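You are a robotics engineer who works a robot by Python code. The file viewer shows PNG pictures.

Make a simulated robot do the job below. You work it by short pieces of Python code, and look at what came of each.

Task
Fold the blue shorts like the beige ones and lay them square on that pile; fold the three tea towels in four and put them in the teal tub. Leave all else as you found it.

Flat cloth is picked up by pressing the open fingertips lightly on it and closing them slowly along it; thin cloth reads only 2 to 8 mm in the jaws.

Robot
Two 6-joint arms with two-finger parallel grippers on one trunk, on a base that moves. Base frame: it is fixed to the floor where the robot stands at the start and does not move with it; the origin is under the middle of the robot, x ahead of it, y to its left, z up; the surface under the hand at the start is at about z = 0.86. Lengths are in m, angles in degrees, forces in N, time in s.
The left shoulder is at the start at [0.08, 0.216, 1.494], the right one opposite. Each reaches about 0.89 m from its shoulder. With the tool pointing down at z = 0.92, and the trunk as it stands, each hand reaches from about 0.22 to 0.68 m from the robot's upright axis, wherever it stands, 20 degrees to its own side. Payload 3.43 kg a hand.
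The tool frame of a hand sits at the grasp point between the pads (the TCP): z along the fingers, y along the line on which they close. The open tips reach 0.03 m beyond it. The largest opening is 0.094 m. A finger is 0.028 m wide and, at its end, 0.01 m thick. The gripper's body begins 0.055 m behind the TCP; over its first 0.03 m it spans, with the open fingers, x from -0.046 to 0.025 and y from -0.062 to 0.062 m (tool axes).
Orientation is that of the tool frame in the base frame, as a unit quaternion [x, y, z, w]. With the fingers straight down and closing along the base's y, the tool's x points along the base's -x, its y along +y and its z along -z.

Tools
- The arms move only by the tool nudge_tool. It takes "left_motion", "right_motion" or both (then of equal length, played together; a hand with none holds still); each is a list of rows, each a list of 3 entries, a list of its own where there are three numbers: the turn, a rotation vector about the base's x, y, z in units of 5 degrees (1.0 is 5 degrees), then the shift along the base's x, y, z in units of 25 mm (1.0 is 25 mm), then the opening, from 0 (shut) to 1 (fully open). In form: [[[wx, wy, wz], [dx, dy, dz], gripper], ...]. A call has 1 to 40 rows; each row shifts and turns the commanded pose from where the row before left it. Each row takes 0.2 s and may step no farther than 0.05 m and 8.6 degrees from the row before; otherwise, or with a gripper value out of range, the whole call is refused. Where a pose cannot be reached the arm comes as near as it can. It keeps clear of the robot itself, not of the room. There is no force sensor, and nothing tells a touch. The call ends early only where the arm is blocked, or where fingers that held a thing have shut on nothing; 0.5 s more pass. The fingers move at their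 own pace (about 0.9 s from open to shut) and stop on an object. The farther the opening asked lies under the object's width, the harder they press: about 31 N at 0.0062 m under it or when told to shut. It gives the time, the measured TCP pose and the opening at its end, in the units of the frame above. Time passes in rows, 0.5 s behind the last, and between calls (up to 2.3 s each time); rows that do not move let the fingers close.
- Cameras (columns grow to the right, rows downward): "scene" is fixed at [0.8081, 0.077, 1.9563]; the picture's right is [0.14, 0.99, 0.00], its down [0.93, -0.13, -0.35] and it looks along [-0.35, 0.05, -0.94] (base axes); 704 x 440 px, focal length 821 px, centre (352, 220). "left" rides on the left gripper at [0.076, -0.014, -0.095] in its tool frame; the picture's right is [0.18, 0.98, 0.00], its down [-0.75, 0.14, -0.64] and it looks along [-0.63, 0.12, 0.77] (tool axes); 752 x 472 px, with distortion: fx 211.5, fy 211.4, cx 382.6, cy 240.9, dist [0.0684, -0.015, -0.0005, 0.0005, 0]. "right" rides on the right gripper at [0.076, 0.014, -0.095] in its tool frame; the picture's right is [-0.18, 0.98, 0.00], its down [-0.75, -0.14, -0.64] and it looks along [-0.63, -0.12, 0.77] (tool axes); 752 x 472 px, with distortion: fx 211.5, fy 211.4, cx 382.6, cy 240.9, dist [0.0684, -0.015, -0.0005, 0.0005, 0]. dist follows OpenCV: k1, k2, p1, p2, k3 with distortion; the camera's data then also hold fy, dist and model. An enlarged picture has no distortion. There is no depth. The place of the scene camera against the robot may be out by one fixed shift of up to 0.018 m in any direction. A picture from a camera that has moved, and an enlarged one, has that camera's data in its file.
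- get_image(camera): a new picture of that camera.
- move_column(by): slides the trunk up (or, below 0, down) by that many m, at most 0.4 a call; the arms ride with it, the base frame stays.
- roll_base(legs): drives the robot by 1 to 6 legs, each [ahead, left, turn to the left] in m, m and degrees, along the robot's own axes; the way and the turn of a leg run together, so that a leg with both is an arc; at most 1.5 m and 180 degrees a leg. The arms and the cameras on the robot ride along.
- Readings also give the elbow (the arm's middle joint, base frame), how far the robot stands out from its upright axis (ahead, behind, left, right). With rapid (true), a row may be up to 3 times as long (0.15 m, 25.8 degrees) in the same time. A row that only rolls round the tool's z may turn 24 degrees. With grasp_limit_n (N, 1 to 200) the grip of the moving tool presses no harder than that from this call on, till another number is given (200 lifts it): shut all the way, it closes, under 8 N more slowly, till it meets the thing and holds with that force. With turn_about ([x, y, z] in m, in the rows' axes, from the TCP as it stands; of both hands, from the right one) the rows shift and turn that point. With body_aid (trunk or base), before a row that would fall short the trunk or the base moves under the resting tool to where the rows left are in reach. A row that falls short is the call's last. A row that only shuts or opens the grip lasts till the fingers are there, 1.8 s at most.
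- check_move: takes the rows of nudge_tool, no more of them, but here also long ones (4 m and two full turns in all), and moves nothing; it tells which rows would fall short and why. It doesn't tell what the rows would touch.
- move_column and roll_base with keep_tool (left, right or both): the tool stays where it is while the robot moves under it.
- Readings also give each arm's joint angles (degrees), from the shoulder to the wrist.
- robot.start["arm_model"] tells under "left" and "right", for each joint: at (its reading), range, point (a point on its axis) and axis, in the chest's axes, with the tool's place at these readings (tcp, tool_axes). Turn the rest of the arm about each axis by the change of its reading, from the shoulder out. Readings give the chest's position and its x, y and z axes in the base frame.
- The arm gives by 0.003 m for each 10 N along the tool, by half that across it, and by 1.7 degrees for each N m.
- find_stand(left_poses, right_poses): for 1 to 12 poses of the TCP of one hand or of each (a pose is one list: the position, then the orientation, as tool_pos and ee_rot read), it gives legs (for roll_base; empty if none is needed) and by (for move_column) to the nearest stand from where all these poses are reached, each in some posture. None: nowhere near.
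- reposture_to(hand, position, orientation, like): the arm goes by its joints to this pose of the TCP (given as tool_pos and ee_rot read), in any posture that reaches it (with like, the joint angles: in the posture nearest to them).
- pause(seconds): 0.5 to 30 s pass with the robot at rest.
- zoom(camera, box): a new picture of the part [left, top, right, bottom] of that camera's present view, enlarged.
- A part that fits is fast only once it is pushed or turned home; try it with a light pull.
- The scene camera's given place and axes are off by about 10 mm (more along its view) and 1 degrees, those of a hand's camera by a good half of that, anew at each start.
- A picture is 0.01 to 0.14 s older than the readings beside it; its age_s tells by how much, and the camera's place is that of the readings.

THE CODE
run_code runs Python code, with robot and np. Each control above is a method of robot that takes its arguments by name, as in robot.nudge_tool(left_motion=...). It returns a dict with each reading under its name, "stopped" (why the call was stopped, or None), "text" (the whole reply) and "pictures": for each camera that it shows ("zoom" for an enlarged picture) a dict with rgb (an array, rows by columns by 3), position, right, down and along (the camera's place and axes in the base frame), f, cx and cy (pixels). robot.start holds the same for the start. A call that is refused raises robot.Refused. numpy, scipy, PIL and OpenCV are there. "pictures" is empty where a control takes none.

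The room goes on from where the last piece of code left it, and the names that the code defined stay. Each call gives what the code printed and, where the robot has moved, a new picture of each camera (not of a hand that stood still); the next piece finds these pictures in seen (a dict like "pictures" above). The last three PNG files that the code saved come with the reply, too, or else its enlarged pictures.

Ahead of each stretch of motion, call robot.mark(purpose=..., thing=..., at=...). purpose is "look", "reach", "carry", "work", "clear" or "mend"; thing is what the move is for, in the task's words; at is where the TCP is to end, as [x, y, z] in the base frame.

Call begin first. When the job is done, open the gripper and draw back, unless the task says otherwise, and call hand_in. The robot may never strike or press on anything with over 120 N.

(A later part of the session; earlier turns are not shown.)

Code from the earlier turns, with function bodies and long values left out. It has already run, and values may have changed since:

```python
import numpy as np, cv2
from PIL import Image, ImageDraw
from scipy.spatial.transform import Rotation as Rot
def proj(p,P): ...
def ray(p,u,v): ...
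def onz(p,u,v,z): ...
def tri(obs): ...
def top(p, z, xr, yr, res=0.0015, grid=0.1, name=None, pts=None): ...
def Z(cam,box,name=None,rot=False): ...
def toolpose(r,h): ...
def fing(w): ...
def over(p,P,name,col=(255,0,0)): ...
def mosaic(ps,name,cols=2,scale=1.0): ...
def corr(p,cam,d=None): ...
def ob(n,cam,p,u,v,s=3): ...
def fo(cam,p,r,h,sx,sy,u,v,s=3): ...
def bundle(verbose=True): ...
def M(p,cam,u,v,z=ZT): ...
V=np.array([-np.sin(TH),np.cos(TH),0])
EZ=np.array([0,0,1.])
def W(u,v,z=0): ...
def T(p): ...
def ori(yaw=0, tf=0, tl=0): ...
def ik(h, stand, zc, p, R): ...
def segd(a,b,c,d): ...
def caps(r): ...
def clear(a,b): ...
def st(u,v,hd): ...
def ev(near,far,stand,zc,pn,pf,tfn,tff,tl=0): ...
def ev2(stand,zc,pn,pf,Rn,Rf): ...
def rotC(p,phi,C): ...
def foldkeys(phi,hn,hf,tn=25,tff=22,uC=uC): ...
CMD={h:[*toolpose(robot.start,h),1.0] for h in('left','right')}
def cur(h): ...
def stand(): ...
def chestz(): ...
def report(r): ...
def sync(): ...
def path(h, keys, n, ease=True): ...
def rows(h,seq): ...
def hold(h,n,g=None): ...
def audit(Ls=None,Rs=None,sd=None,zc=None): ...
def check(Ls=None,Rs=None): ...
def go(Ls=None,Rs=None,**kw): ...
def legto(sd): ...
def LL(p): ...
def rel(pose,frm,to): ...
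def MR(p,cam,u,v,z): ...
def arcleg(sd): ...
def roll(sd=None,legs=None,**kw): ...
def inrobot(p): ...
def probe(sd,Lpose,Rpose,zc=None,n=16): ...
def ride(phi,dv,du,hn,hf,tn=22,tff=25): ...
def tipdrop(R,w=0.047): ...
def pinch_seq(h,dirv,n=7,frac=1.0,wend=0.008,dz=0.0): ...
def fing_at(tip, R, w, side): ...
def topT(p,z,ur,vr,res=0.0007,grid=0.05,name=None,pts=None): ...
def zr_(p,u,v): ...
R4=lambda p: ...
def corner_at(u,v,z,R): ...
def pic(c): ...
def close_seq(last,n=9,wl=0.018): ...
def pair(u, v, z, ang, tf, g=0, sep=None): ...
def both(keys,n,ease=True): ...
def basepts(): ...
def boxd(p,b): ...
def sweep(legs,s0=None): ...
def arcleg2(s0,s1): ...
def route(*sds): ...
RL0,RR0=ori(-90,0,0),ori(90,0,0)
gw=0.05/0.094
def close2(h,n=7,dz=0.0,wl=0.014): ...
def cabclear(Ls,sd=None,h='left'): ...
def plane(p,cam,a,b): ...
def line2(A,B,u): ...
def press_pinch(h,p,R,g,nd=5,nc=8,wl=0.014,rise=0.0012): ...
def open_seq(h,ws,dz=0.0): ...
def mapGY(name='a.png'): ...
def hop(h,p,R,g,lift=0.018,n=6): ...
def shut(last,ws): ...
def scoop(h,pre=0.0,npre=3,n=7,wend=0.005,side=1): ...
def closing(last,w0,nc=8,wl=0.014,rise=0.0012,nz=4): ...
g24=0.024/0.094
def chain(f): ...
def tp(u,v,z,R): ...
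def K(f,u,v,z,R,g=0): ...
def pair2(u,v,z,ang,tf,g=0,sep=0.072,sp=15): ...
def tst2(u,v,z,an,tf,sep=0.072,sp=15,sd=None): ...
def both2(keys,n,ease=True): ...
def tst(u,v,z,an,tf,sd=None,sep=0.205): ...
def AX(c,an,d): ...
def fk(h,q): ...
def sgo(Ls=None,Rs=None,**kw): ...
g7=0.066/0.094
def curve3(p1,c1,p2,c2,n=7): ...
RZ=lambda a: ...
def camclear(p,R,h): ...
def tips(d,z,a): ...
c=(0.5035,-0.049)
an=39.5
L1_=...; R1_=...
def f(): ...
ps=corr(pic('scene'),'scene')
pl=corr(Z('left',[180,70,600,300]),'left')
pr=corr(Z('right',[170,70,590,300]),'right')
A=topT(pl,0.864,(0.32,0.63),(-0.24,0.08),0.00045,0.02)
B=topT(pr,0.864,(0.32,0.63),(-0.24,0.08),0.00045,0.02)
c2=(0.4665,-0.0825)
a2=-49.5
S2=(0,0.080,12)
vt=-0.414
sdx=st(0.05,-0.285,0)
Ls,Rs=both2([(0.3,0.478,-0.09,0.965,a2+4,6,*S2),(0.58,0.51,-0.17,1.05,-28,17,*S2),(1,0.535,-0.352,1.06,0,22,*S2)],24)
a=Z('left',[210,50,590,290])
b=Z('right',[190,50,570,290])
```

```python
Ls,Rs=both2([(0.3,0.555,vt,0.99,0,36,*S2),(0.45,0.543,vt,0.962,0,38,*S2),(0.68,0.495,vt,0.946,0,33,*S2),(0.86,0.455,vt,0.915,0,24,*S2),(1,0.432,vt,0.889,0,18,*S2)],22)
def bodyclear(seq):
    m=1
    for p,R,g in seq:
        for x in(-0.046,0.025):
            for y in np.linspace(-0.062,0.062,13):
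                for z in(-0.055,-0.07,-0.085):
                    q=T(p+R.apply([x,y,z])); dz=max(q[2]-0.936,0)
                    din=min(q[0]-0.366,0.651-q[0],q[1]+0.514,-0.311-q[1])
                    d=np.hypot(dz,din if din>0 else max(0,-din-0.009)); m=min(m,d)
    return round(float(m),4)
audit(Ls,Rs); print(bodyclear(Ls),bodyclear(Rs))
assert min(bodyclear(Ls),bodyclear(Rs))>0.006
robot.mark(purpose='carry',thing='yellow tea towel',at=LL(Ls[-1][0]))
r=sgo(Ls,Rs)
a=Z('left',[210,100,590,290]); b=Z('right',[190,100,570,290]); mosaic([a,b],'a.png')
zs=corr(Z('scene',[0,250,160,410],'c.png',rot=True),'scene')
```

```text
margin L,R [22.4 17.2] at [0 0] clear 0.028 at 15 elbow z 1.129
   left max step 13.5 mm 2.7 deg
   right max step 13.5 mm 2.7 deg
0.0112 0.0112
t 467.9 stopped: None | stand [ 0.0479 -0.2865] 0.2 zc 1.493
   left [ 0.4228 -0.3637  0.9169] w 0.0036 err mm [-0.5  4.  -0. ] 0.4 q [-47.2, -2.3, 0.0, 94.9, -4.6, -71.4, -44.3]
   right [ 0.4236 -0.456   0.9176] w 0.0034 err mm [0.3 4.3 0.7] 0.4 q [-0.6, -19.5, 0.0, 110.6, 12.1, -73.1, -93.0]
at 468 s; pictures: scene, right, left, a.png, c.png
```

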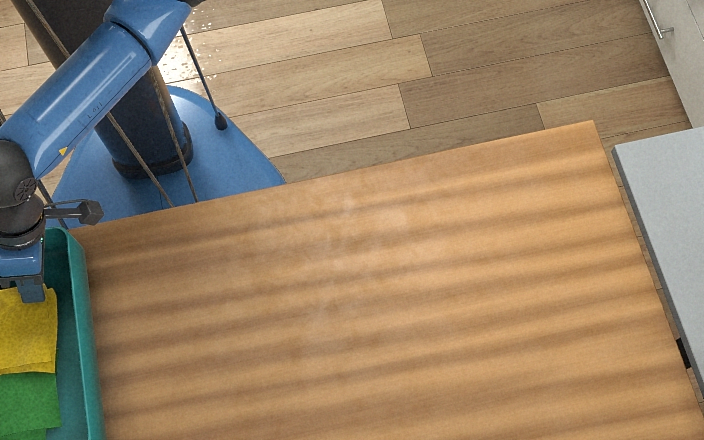

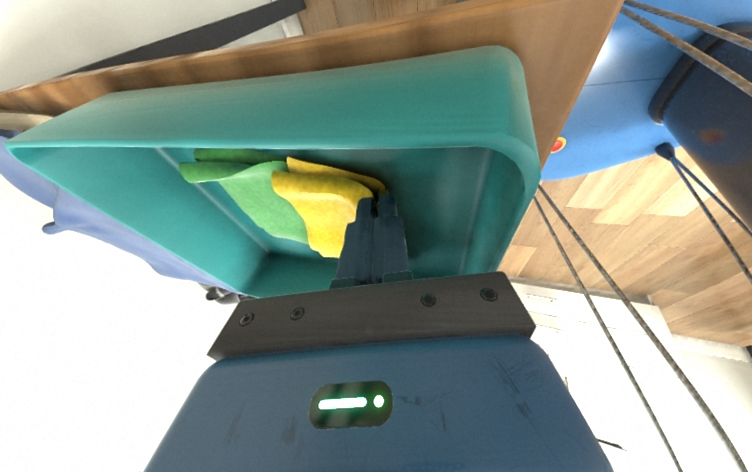

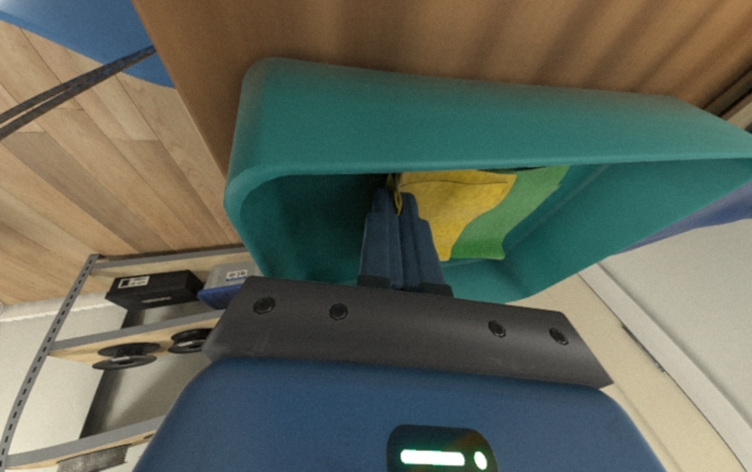

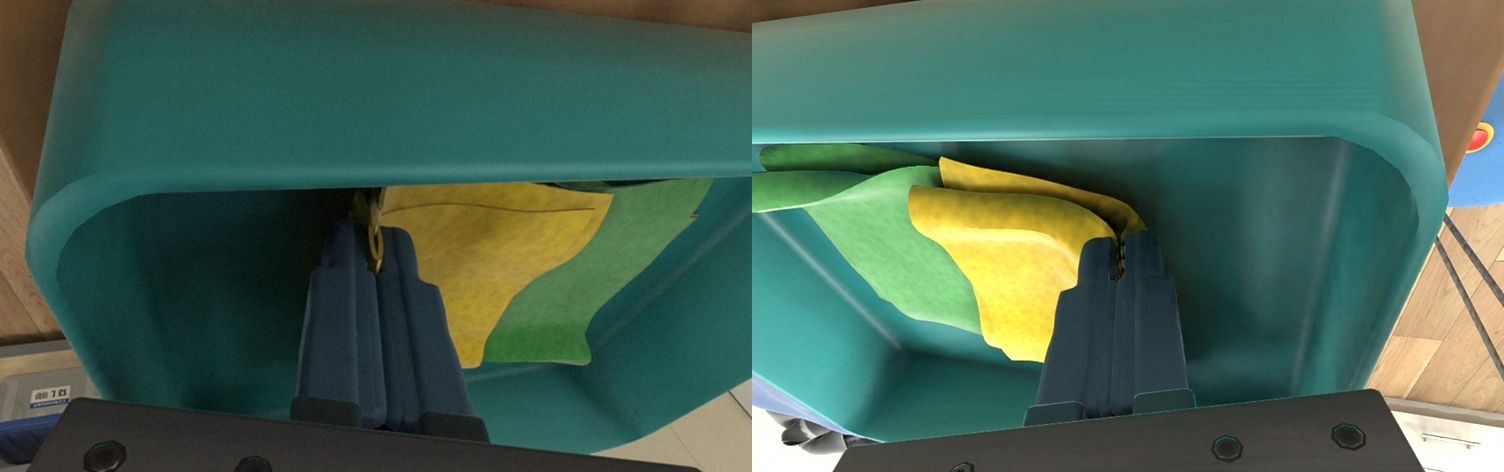

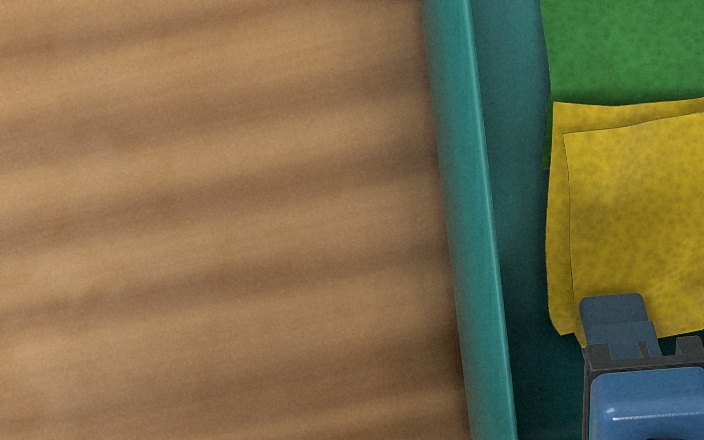

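```python
g26=0.026/0.094
Ls,Rs=both2([(0.35,0.431,vt,0.892,0,17,g26,0.08,12),(0.6,0.42,vt,0.912,0,15,g26,0.08,12),(1,0.418,vt,0.945,0,9,g26,0.08,12)],9,False)
audit(Ls,Rs); print(bodyclear(Ls),bodyclear(Rs))
robot.mark(purpose='clear',thing='yellow tea towel',at=LL(Ls[-1][0]))
r=sgo(Ls,Rs)
zl=corr(Z('left',[290,90,550,260]),'left'); zr=corr(Z('right',[220,90,480,260]),'right'); mosaic([zl,zr],'a.png')
zs=corr(Z('scene',[0,250,160,410],'c.png',rot=True),'scene')
```

```text
margin L,R [25.9 20.7] at [8 8] clear 0.028 at 2 elbow z 1.13
   left max step 12.4 mm 2.0 deg
   right max step 12.4 mm 2.0 deg
0.0117 0.0117
t 470.2 stopped: None | stand [ 0.0479 -0.2865] 0.2 zc 1.493
   left [ 0.4138 -0.3637  0.9751] w 0.0247 err mm [-0.   4.1  1.1] 0.5 q [-44.6, 0.4, 0.0, 103.9, 2.6, -89.0, -46.2]
   right [ 0.414  -0.4562  0.9755] w 0.0247 err mm [0.2 4.1 1.5] 0.3 q [-0.4, -16.0, 0.0, 119.7, 11.8, -94.4, -88.5]
at 470 s; pictures: scene, right, left, a.png, c.png
```

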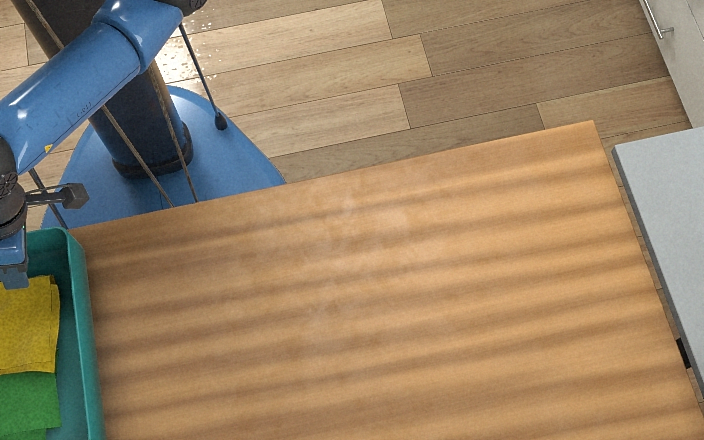

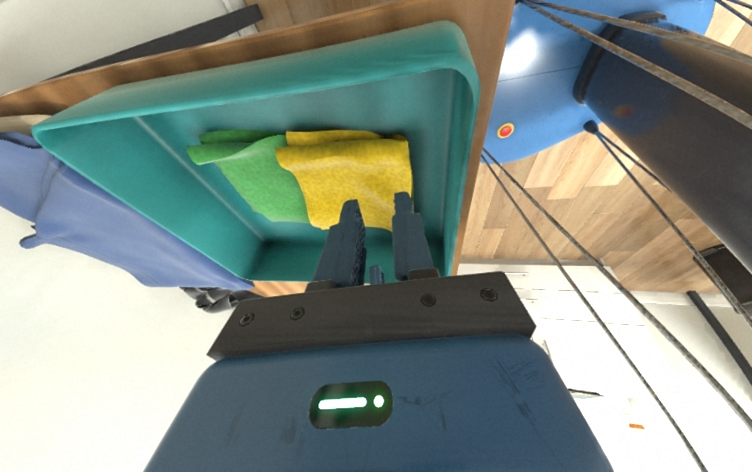

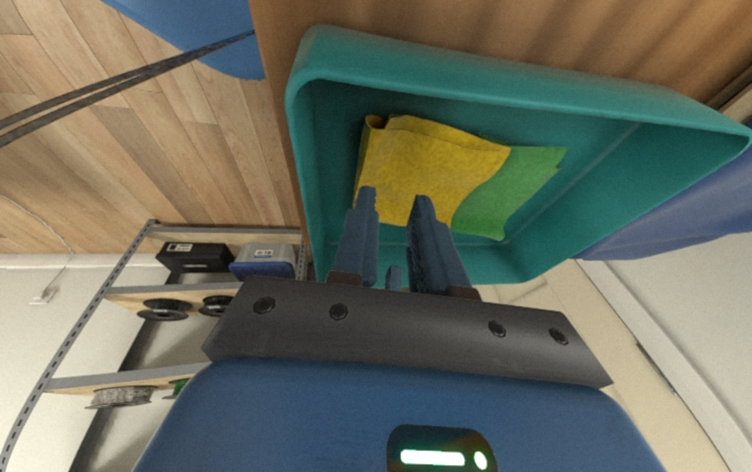

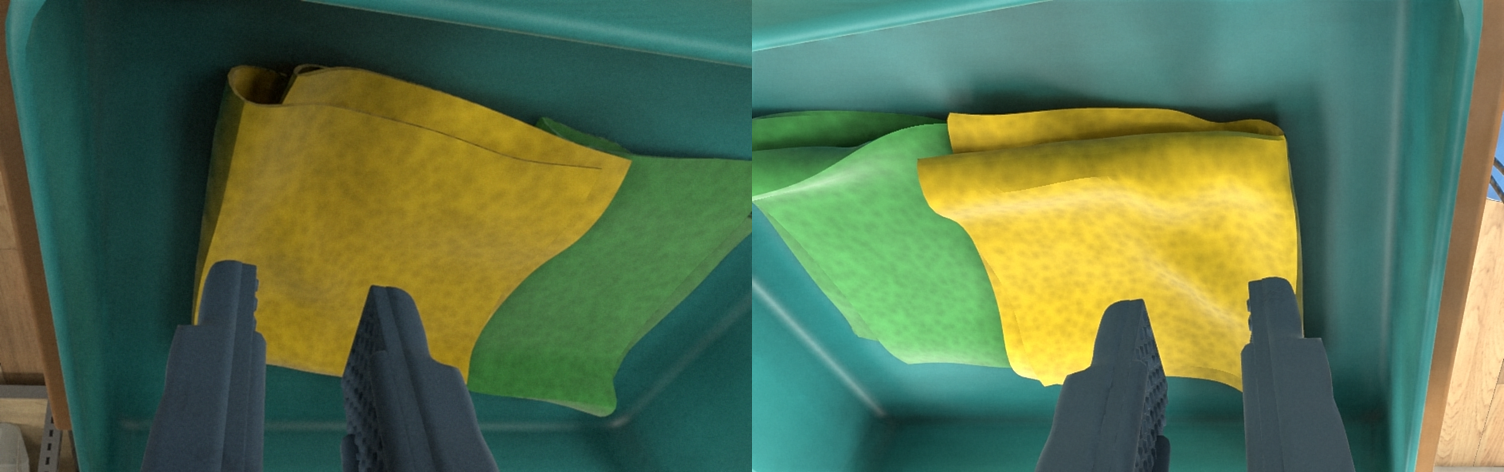

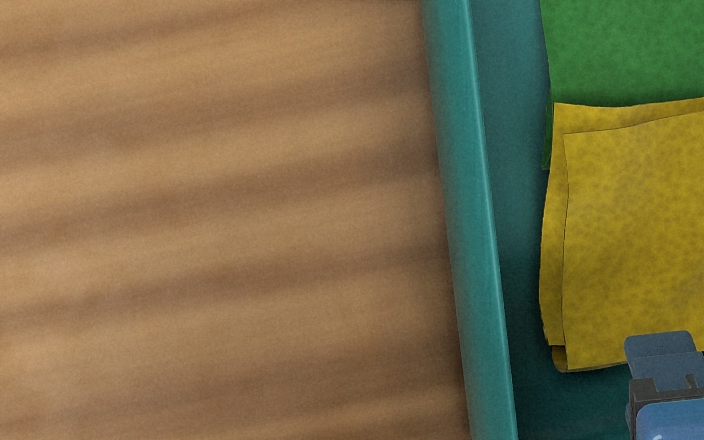

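```python
X,e=tri([(zl,245,101),(zs,703-566,439-372)]); print('loop top',T(X),np.round(e,4))
X,e=tri([(zl,630,160),(zs,703-554,439-103)]); print('2nd corner',T(X),np.round(e,4))
X,e=tri([(zl,602,169),(zs,703-563,439-134)]); print('top corner',T(X),np.round(e,4))
vt=-0.418; g12=0.014/0.094
Ls,Rs=both2([(0.6,0.411,vt,0.892,0,2,g12,0.078,12),(1,0.409,vt,0.872,0,1,g12,0.078,12)],7)
Ls+=[Ls[-1]]*2; Rs+=[Rs[-1]]*2
def f():
    CMD['left']=list(Ls[-1]); CMD['right']=list(Rs[-1])
    return both2([(0.35,0.413,vt,0.93,0,4,g12,0.08,12),(0.65,0.45,vt+0.02,0.985,0,10,gw,0.11,7),(1,0.50,vt+0.09,1.0,0,11,gw,0.17,0)],13)
L2_,R2_=chain(f); Ls+=L2_; Rs+=R2_
audit(Ls,Rs); print(bodyclear(Ls),bodyclear(Rs))
robot.mark(purpose='work',thing='yellow tea towel',at=LL(Ls[6][0]))
r=sgo(Ls,Rs)
zr=corr(Z('right',[270,20,580,240],'a.png'),'right')
topT(zr,0.876,(0.35,0.67),(-0.53,-0.30),0.0004,0.05,'b.png')
```

```text
loop top [ 0.4065 -0.3477  0.8868] [0. 0.]
2nd corner [ 0.5377 -0.358   0.875 ] [0. 0.]
top corner [ 0.5237 -0.3585  0.882 ] [0.0001 0.0001]
margin L,R [10.8 10.8] at [21 21] clear 0.026 at 4 elbow z 1.129
   left max step 26.6 mm 3.1 deg
   right max step 24.1 mm 3.1 deg
0.013 0.013
t 475.1 stopped: None | stand [ 0.0479 -0.2865] 0.2 zc 1.493
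   left [ 0.4945 -0.2392  1.03  ] w 0.0489 err mm [-0.1  3.8  0.6] 0.2 q [-27.5, 4.3, 0.0, 110.0, -5.1, -104.5, -64.2]
   right [ 0.4944 -0.4094  1.0307] w 0.0489 err mm [-0.2  3.6  1.3] 0.5 q [-15.7, -0.2, 0.0, 115.4, -3.3, -104.4, -75.7]
at 475 s; pictures: scene, right, left, a.png, b.png
```

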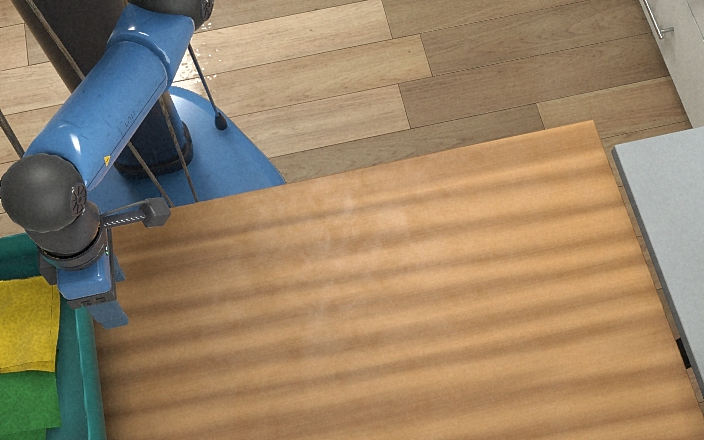

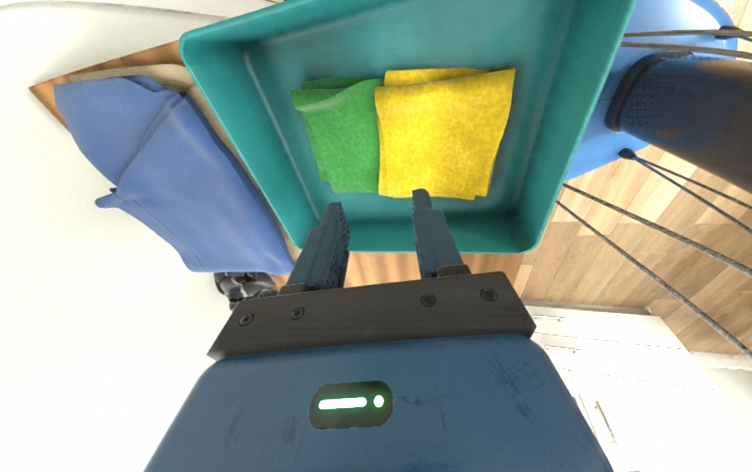

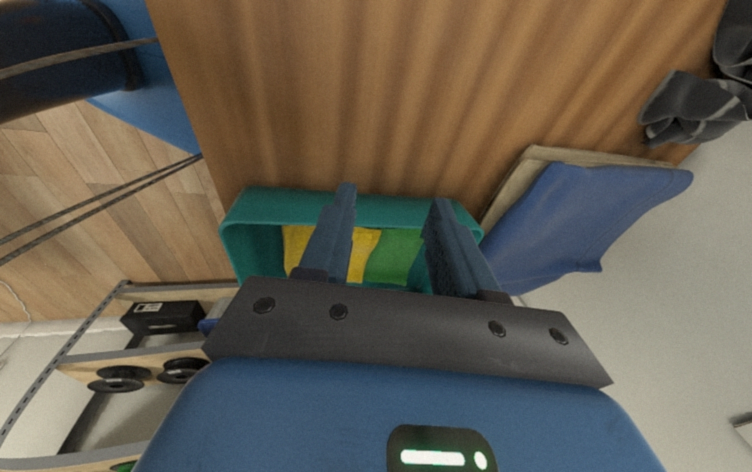

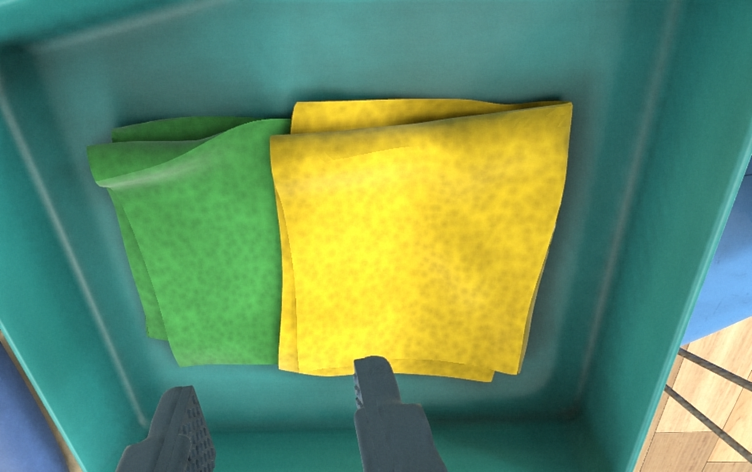

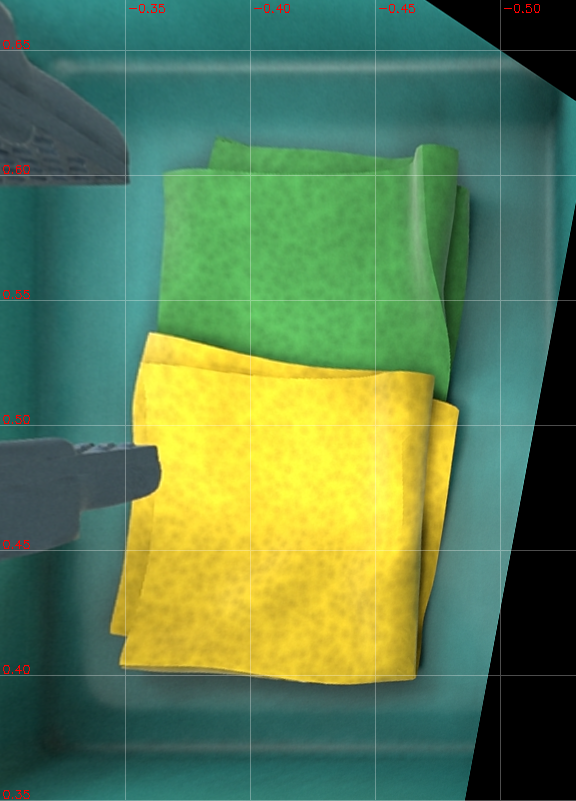

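```python
sdP=st(0.085,0.645,12); lg=route(st(0.045,0.44,0),sdP); print(lg,sweep(lg))
def rel(p,R,sdA,sdB):
    Ra=Rot.from_euler('z',sdA[2]); Rb=Rot.from_euler('z',sdB[2]); M=Rb*Ra.inv()
    return M.apply(p-np.array([sdA[0],sdA[1],0]))+np.array([sdB[0],sdB[1],0]),M*R
g9=0.09/0.094
Rl_=ori(-90,4,0); Rr_=ori(90,2,0)
pl_,Rl2=rel(tp(0.526,1.085,0.975,Rl_),Rl_,sdP,stand()); pr_,Rr2=rel(tp(0.526,0.80,0.96,Rr_),Rr_,sdP,stand())
print(T(pl_),T(pr_))
Ls=path('left',[(1,pl_,Rl2,g9)],13); Rs=path('right',[(0.5,(CMD['right'][0]+pr_)/2+EZ*0.012,CMD['right'][1],gw),(1,pr_,Rr2,gw)],13)
audit(Ls,Rs); check(Ls,Rs)
zc=chestz()
for v in(1.085,0.865): k=ik('left',sdP,zc,tp(0.526,v,0.875,RL0),RL0); print(v,round(k['m'],1),k['q'].round(0))
print(tst(0.526,0.94,0.875,0,0,sdP,0.2))
```

```text
[[-0.0015991361557568032, 0.7265428193827331, -0.2000000000000003], [0.06132122643014561, 0.20006130252711748, 12.0]] {'legR': 0.075, 'legL': 0.031, 'cab': 0.073}
[0.5675 0.0544 1.0049] [ 0.5102 -0.2248  0.99  ]
margin L,R [10.5 10.8] at [6 0] clear 0.075 at 0 elbow z 1.131
   left max step 29.5 mm 1.3 deg
   right max step 18.3 mm 3.0 deg
every row is in reach
1.085 27.1 [  16.   17.    0.   70.    0.  -88. -118.]
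0.865 23.8 [-13.   8.   0.  83.   0. -91. -89.]
(25.7, 31.6, 0.085)
at 475 s; pictures: scene
```

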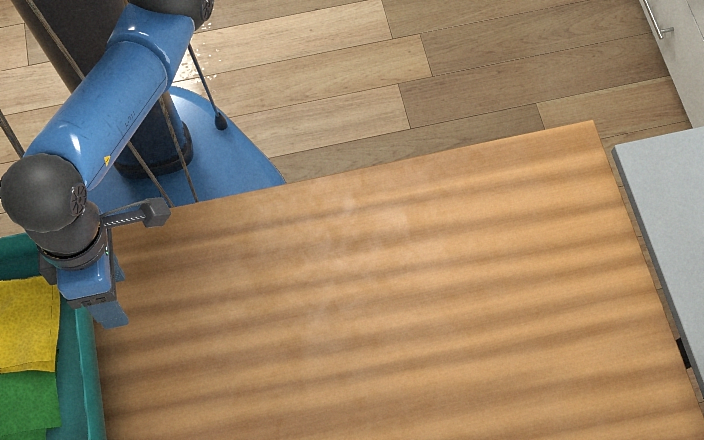

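```python
lg=route(st(0.035,0.50,0),sdP); sw=sweep(lg); print(sw)
pr_,Rr2=rel(tp(0.51,0.69,0.975,ori(90,4,0)),ori(90,4,0),sdP,stand())
Rs=path('right',[(1,pr_,Rr2,gw)],13); print(T(pr_))
audit(Ls,Rs)
assert min(sw.values())>0.035
robot.mark(purpose='reach',thing='pink tea towel',at=LL(W(0.526,1.085,1.0)))
r=sgo(Ls,Rs)
r=roll(legs=lg)
pl=corr(pic('left'),'left')
topT(pl,0.878,(0.36,0.76),(0.95,1.45),0.0006,0.05,'a.png')
```

```text
{'legR': 0.075, 'legL': 0.04, 'cab': 0.073}
[ 0.471  -0.329   1.0049]
margin L,R [10.5  7.9] at [ 6 12] clear 0.08 at 0 elbow z 1.131
   left max step 29.5 mm 1.3 deg
   right max step 8.7 mm 1.3 deg
t 478.3 stopped: None | stand [ 0.0479 -0.2865] 0.2 zc 1.493
   left [0.5677 0.0591 1.0052] w 0.09 err mm [-0.3  4.7  0.3] 0.3 q [17.2, 15.3, 0.0, 91.6, 2.2, -103.5, -118.4]
   right [ 0.4715 -0.3258  1.0057] w 0.0489 err mm [0.1 3.2 0.8] 0.3 q [-28.4, 4.2, 0.0, 106.2, -2.9, -107.4, -50.8]
legs [[-0.011, 0.787, -0.2], [0.065, 0.139, 12.0]]
t 484.9 stopped: None | stand [0.0874 0.6421] 11.9 zc 1.493
   left [0.5276 1.0875 1.0046] w 0.09 err mm [0. 0. 0.] 0.0 q [17.1, 15.3, 0.0, 91.5, 2.2, -103.5, -118.3]
   right [0.5113 0.6917 1.0056] w 0.0489 err mm [0. 0. 0.] 0.0 q [-28.5, 4.2, 0.0, 106.2, -2.9, -107.4, -50.7]
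at 485 s; pictures: scene, right, left, a.png
```

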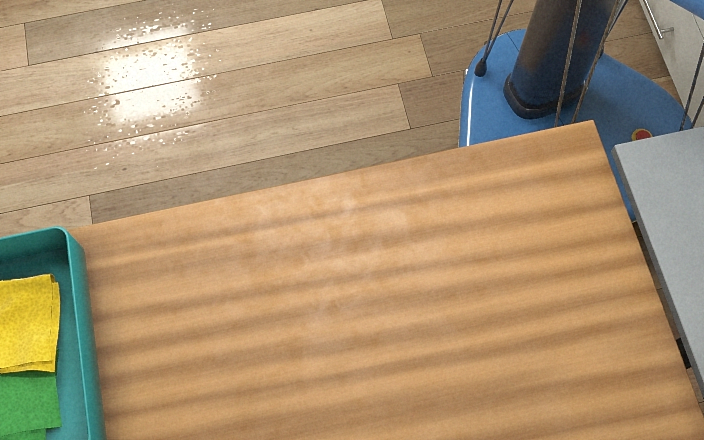

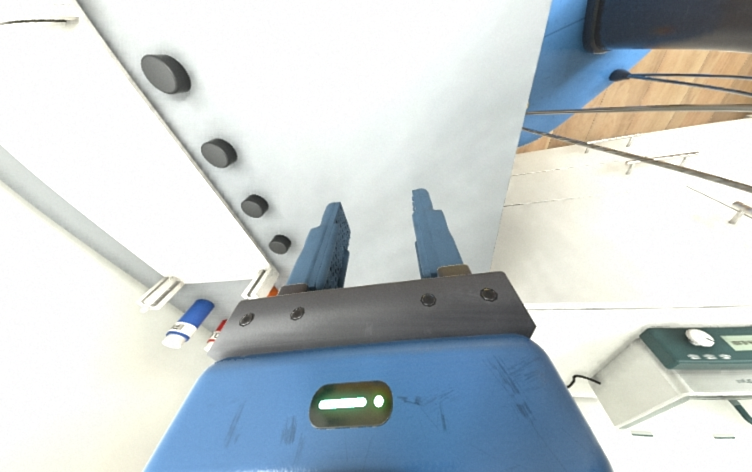

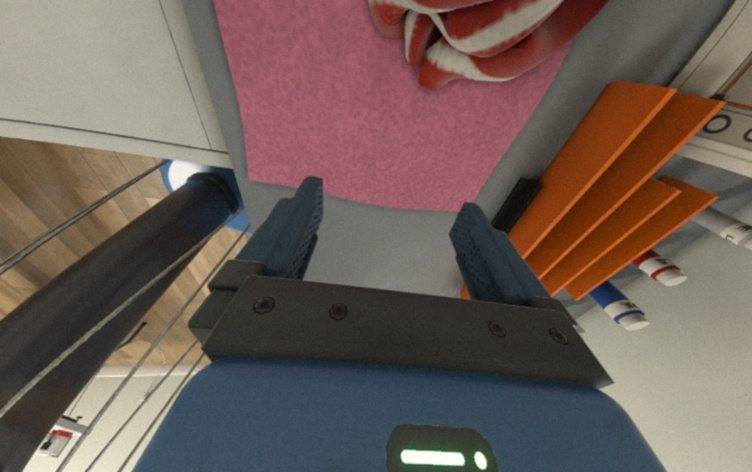

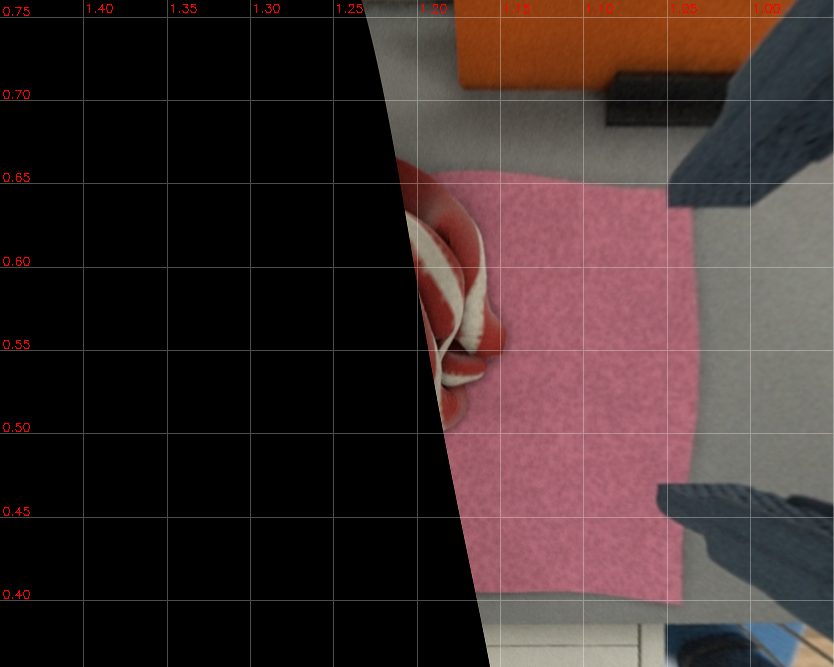

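```python
pp=tp(0.526,1.095,0.8745,RL0)
Ls=path('left',[(0.75,pp+EZ*0.012,RL0,g9),(1,pp,RL0,g9)],9)
robot.mark(purpose='reach',thing='pink tea towel',at=LL(pp))
r=sgo(Ls,None)
p1=corr(pic('left'),'left')
Ls=path('left',[(1,pp-V*0.022,RL0,g9)],4)
robot.mark(purpose='work',thing='pink tea towel',at=LL(Ls[-1][0]))
r=sgo(Ls,None)
p2=corr(pic('left'),'left')
A=topT(p1,0.879,(0.38,0.70),(0.98,1.22),0.0004,0.02); B=topT(p2,0.879,(0.38,0.70),(0.98,1.22),0.0004,0.02)
Image.fromarray(np.hstack([A,B])).save('a.png')
```

```text
t 487.1 stopped: None | stand [0.0873 0.6416] 11.9 zc 1.493
   left [0.5263 1.0936 0.9053] w 0.09 err mm [ 0.5 -1.4  0.8] 0.3 q [17.1, 17.6, 0.0, 70.3, 0.0, -88.1, -119.0]
   right [0.5114 0.6899 1.0056] w 0.0489 err mm [ 0.2 -1.8  0. ] 0.1 q [-28.5, 4.2, 0.0, 106.2, -2.9, -107.4, -50.7]
t 488.4 stopped: None | stand [0.0873 0.6416] 11.9 zc 1.493
   left [0.5262 1.0714 0.9051] w 0.09 err mm [ 0.3 -1.6  0.6] 0.2 q [14.6, 15.7, 0.0, 73.1, 0.0, -88.8, -116.4]
   right [0.5113 0.69   1.0056] w 0.0489 err mm [ 0.1 -1.7  0. ] 0.1 q [-28.5, 4.2, 0.0, 106.2, -2.9, -107.4, -50.7]
at 488 s; pictures: scene, left, a.png
```

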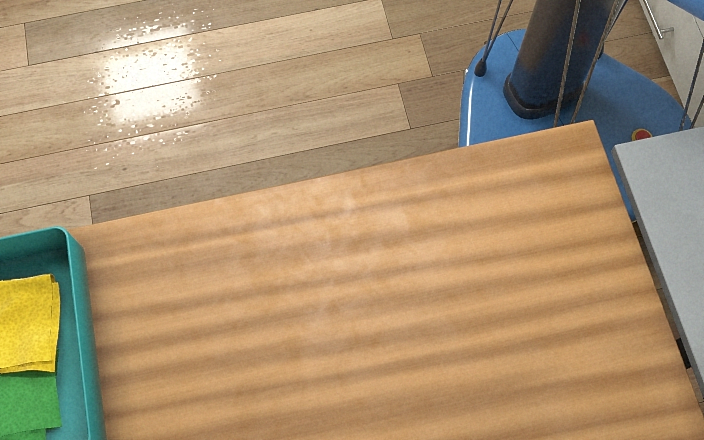

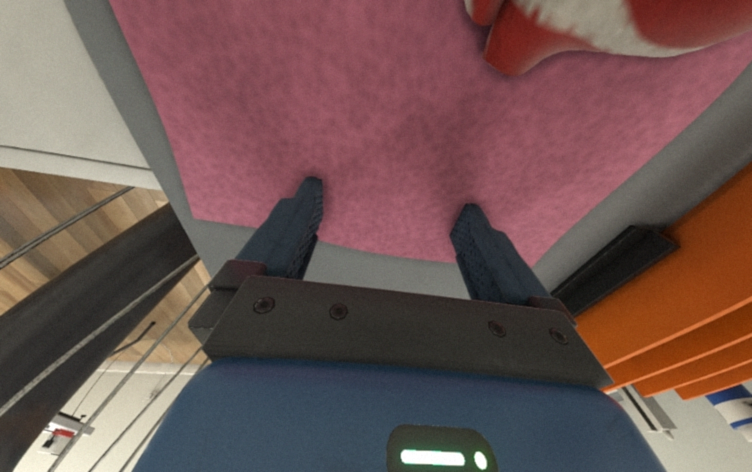

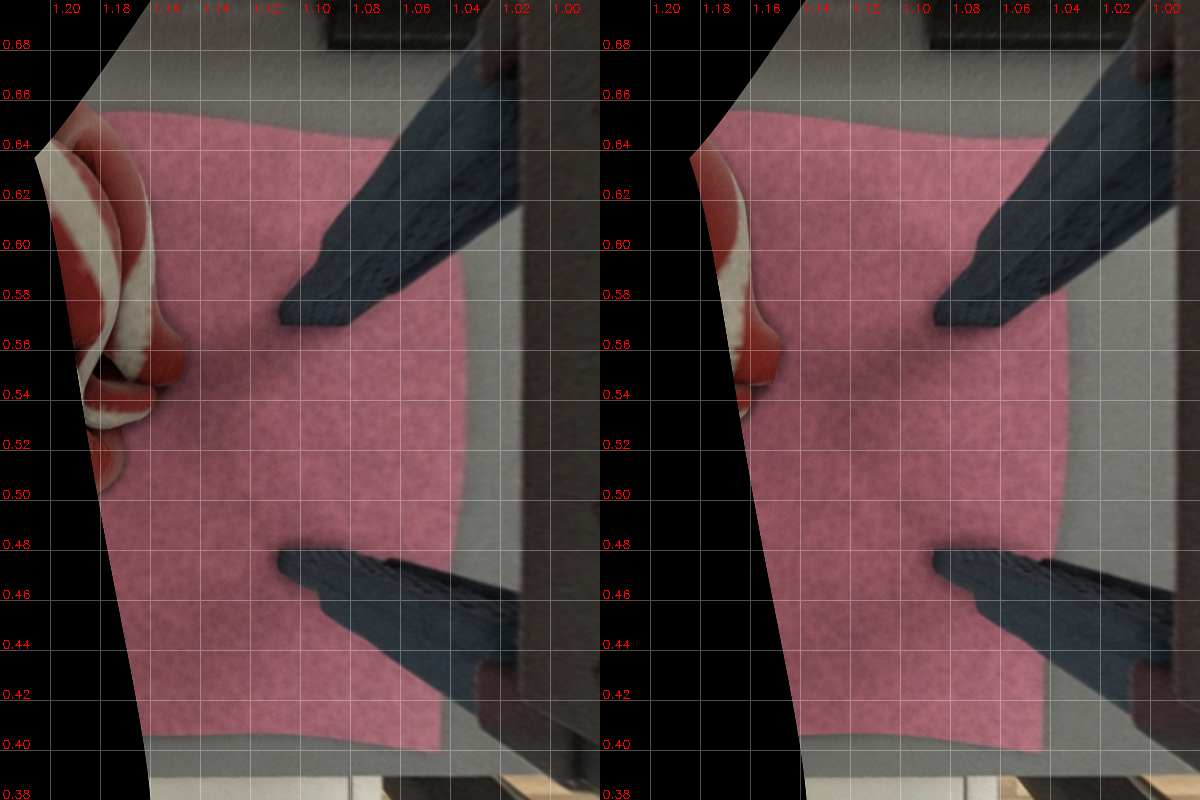

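```python
pq=CMD['left'][0]-EZ*0.003
Ls=[(pq,RL0,g9)]*2+[(pq-V*d,RL0,g9) for d in(0.003,0.008,0.014)]
robot.mark(purpose='work',thing='pink tea towel',at=LL(Ls[-1][0]))
r=sgo(Ls,None)
p3=corr(pic('left'),'left')
A=topT(p2,0.877,(0.38,0.70),(0.98,1.22),0.0004,0.02); B=topT(p3,0.877,(0.38,0.70),(0.98,1.22),0.0004,0.02)
Image.fromarray(np.hstack([A,B])).save('a.png')
```

```text
t 489.8 stopped: None | stand [0.0873 0.6416] 11.9 zc 1.493
   left [0.5259 1.0582 0.9051] w 0.09 err mm [-0.  -0.8  3.6] 0.3 q [13.0, 14.6, 0.0, 74.5, -0.3, -89.0, -114.8]
   right [0.5107 0.6895 1.0058] w 0.0489 err mm [-0.4 -2.3  0.2] 0.1 q [-28.5, 4.2, 0.0, 106.2, -2.9, -107.4, -50.7]
at 490 s; pictures: scene, left, a.png
```

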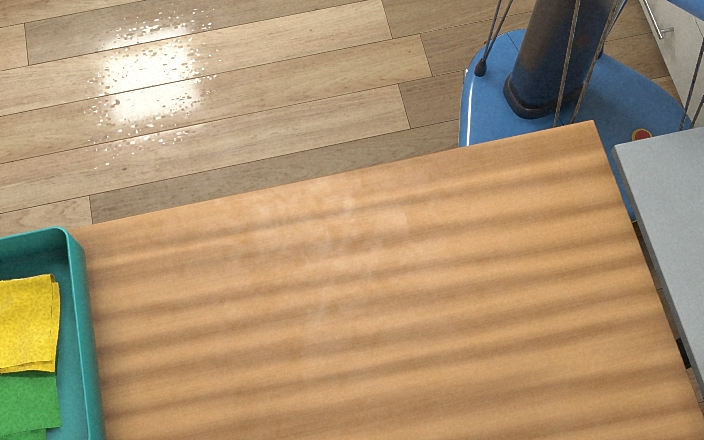

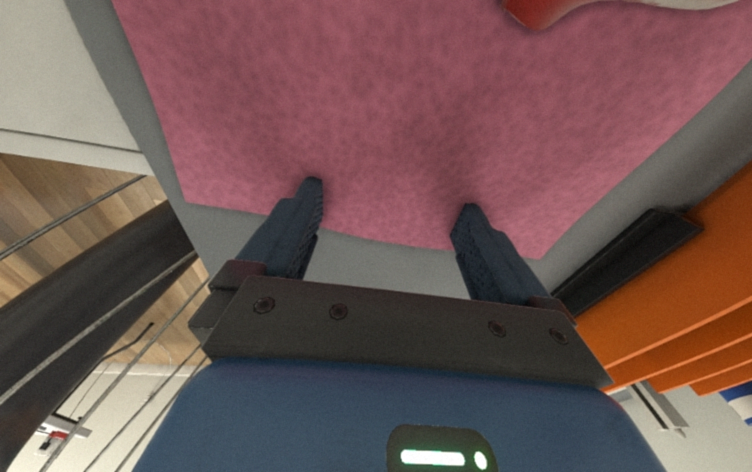

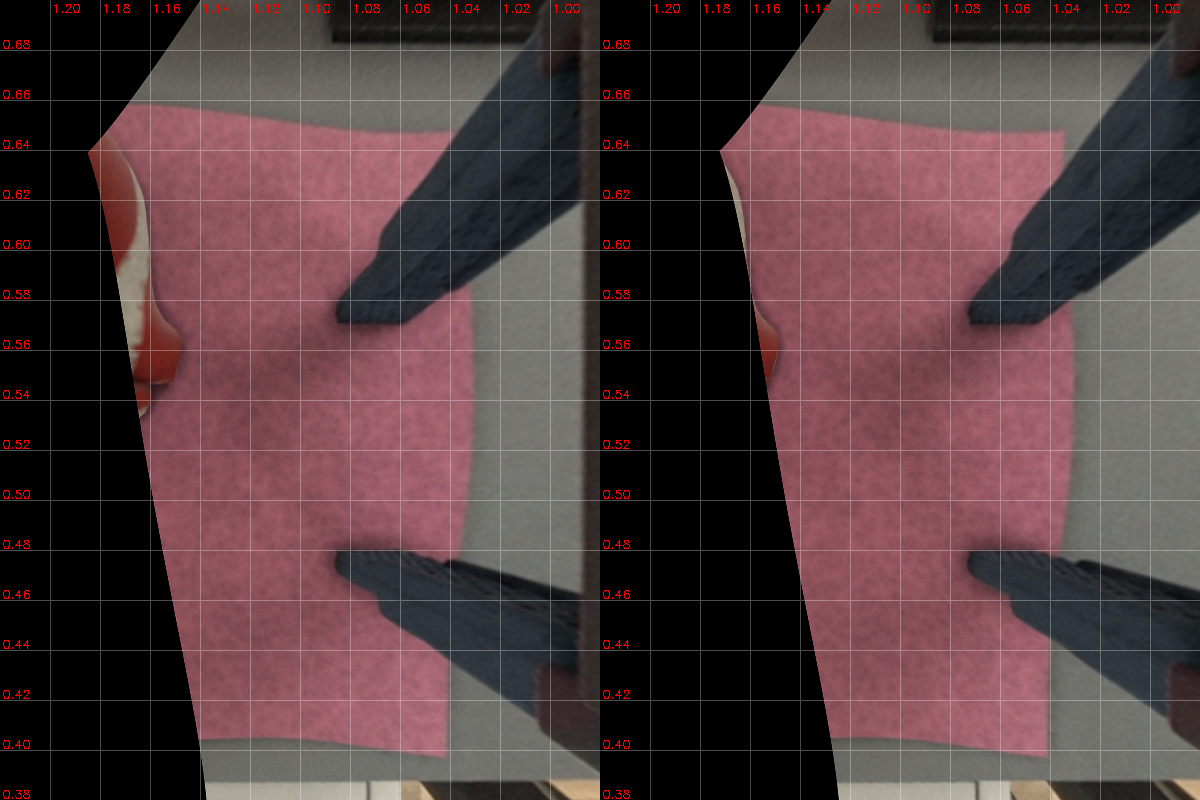

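```python
p0=CMD['left'][0]+EZ*0.001
Ls=[(p0,RL0,w/0.094) for w in(0.086,0.082,0.078,0.074,0.070)]
robot.mark(purpose='reach',thing='pink tea towel',at=LL(p0))
r=sgo(Ls,None)
p4=corr(pic('left'),'left')
A=topT(p3,0.877,(0.38,0.70),(0.98,1.22),0.0004,0.02); B=topT(p4,0.877,(0.38,0.70),(0.98,1.22),0.0004,0.02)
Image.fromarray(np.hstack([A,B])).save('a.png')
z=Z('left',[270,130,530,290],'b.png')
```

```text
t 491.1 stopped: None | stand [0.0873 0.6416] 11.9 zc 1.493
   left [0.5257 1.0567 0.9051] w 0.0699 err mm [-0.  -2.3  2.6] 0.1 q [13.0, 14.5, 0.0, 74.6, 0.0, -89.2, -114.9]
   right [0.5109 0.6894 1.0058] w 0.0489 err mm [-0.2 -2.3  0.2] 0.1 q [-28.5, 4.2, 0.0, 106.2, -2.9, -107.4, -50.7]
at 491 s; pictures: scene, left, a.png, b.png
```

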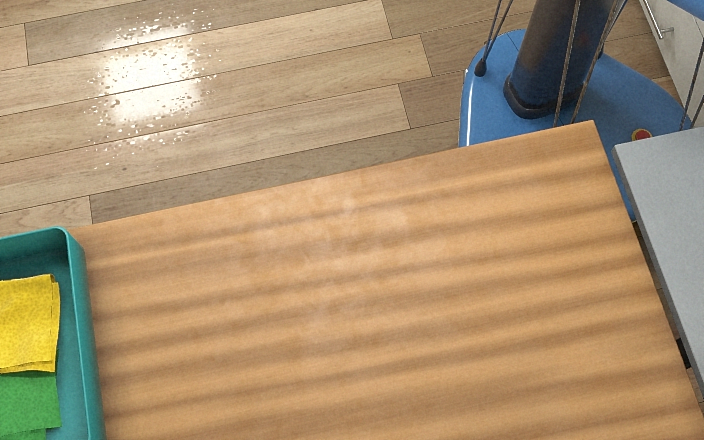

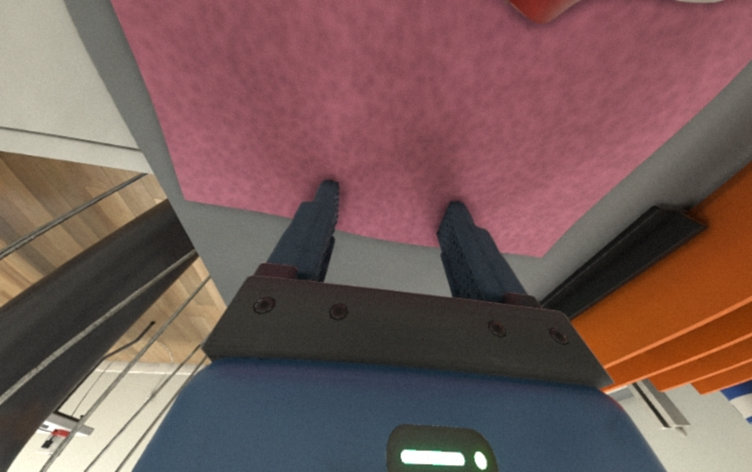

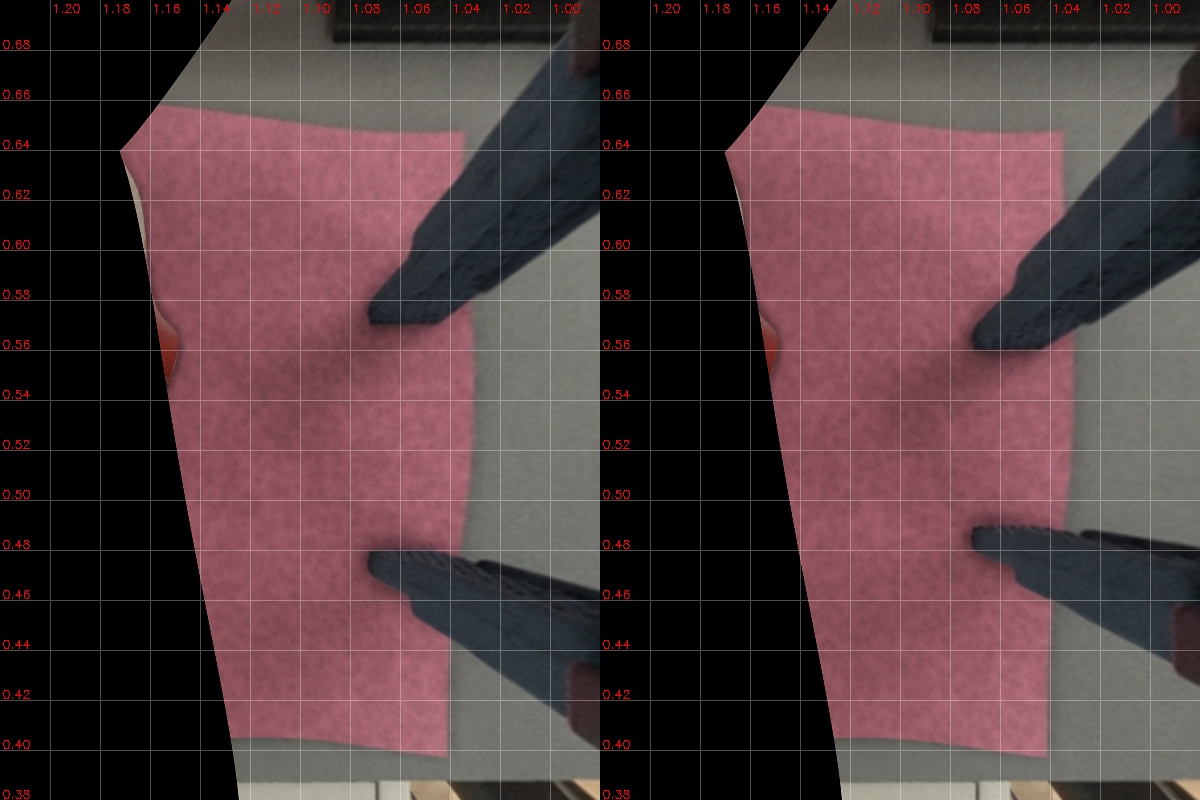

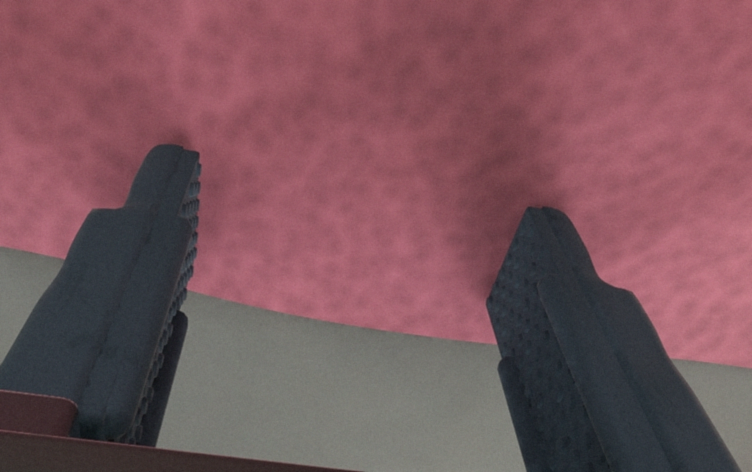

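```python
Ls=[(p0,RL0,w/0.094) for w in(0.066,0.062,0.058,0.054,0.050,0.046,0.042)]
r=sgo(Ls,None)
p5=corr(pic('left'),'left')
B=topT(p5,0.877,(0.38,0.70),(0.98,1.22),0.0004,0.02,'a.png')
z=Z('left',[270,130,530,290],'b.png')
```

```text
t 493.1 stopped: None | stand [0.0873 0.6416] 11.9 zc 1.493
   left [0.5259 1.0567 0.9051] w 0.0416 err mm [ 0.2 -2.3  2.6] 0.1 q [13.0, 14.6, 0.0, 74.5, 0.0, -89.1, -114.7]
   right [0.5109 0.6894 1.0058] w 0.0489 err mm [-0.2 -2.3  0.2] 0.1 q [-28.5, 4.2, 0.0, 106.2, -2.9, -107.4, -50.7]
at 493 s; pictures: scene, left, a.png, b.png
```

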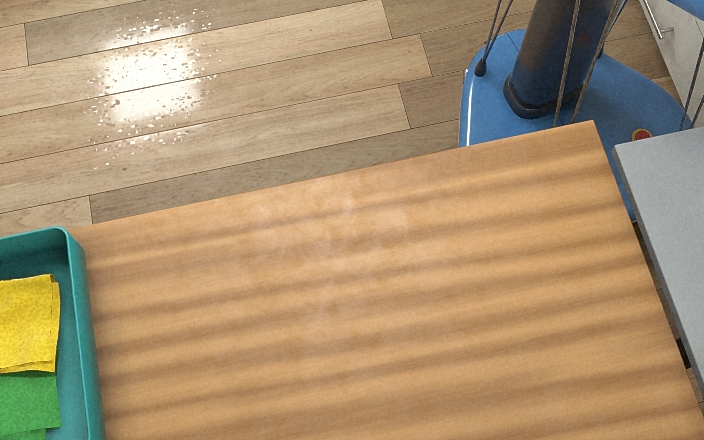

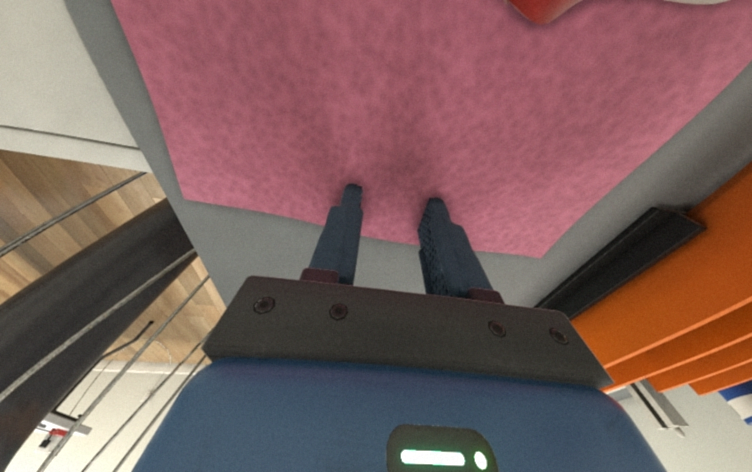

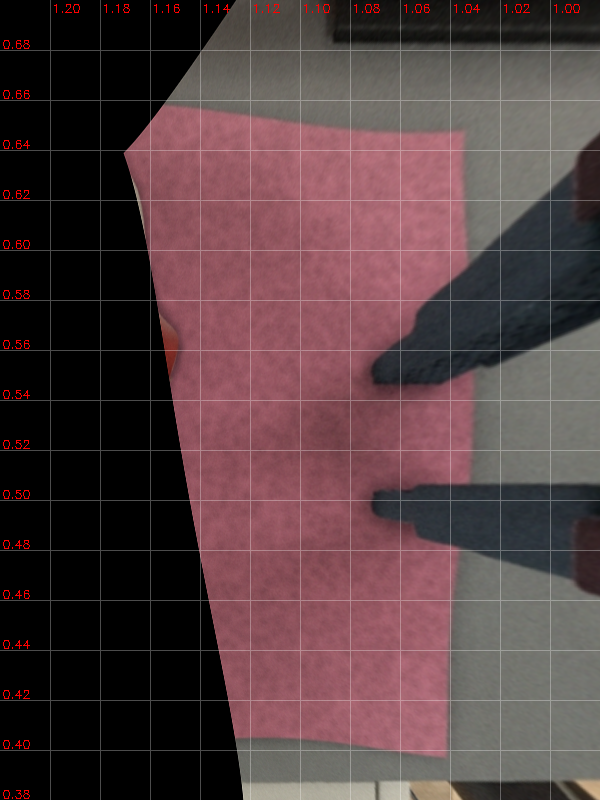

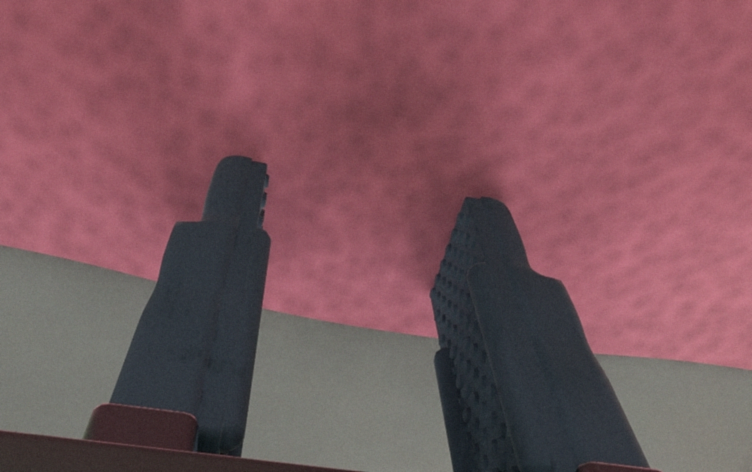

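```python
a=Z('left',[320,165,390,215]); b=Z('left',[400,180,470,230]); c_=Z('left',[140,160,260,235]); d_=Z('left',[490,205,610,280])
mosaic([a,b,c_,d_],'a.png')
e=Z('left',[440,0,752,120],'b.png')
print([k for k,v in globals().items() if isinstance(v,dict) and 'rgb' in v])
```

```text
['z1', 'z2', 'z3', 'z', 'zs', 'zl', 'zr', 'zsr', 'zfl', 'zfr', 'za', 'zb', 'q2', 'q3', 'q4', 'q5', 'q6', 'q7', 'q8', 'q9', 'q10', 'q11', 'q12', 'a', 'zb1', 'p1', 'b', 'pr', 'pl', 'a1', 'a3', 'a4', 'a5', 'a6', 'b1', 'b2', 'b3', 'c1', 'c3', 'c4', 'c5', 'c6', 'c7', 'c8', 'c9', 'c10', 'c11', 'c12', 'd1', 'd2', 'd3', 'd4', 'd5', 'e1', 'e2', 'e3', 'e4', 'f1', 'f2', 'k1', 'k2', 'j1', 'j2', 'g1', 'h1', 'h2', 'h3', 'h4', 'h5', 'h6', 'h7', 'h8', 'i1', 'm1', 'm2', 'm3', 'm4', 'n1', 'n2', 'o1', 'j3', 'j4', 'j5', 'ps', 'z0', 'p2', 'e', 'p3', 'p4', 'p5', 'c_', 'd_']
at 493 s; pictures: a.png, b.png
```

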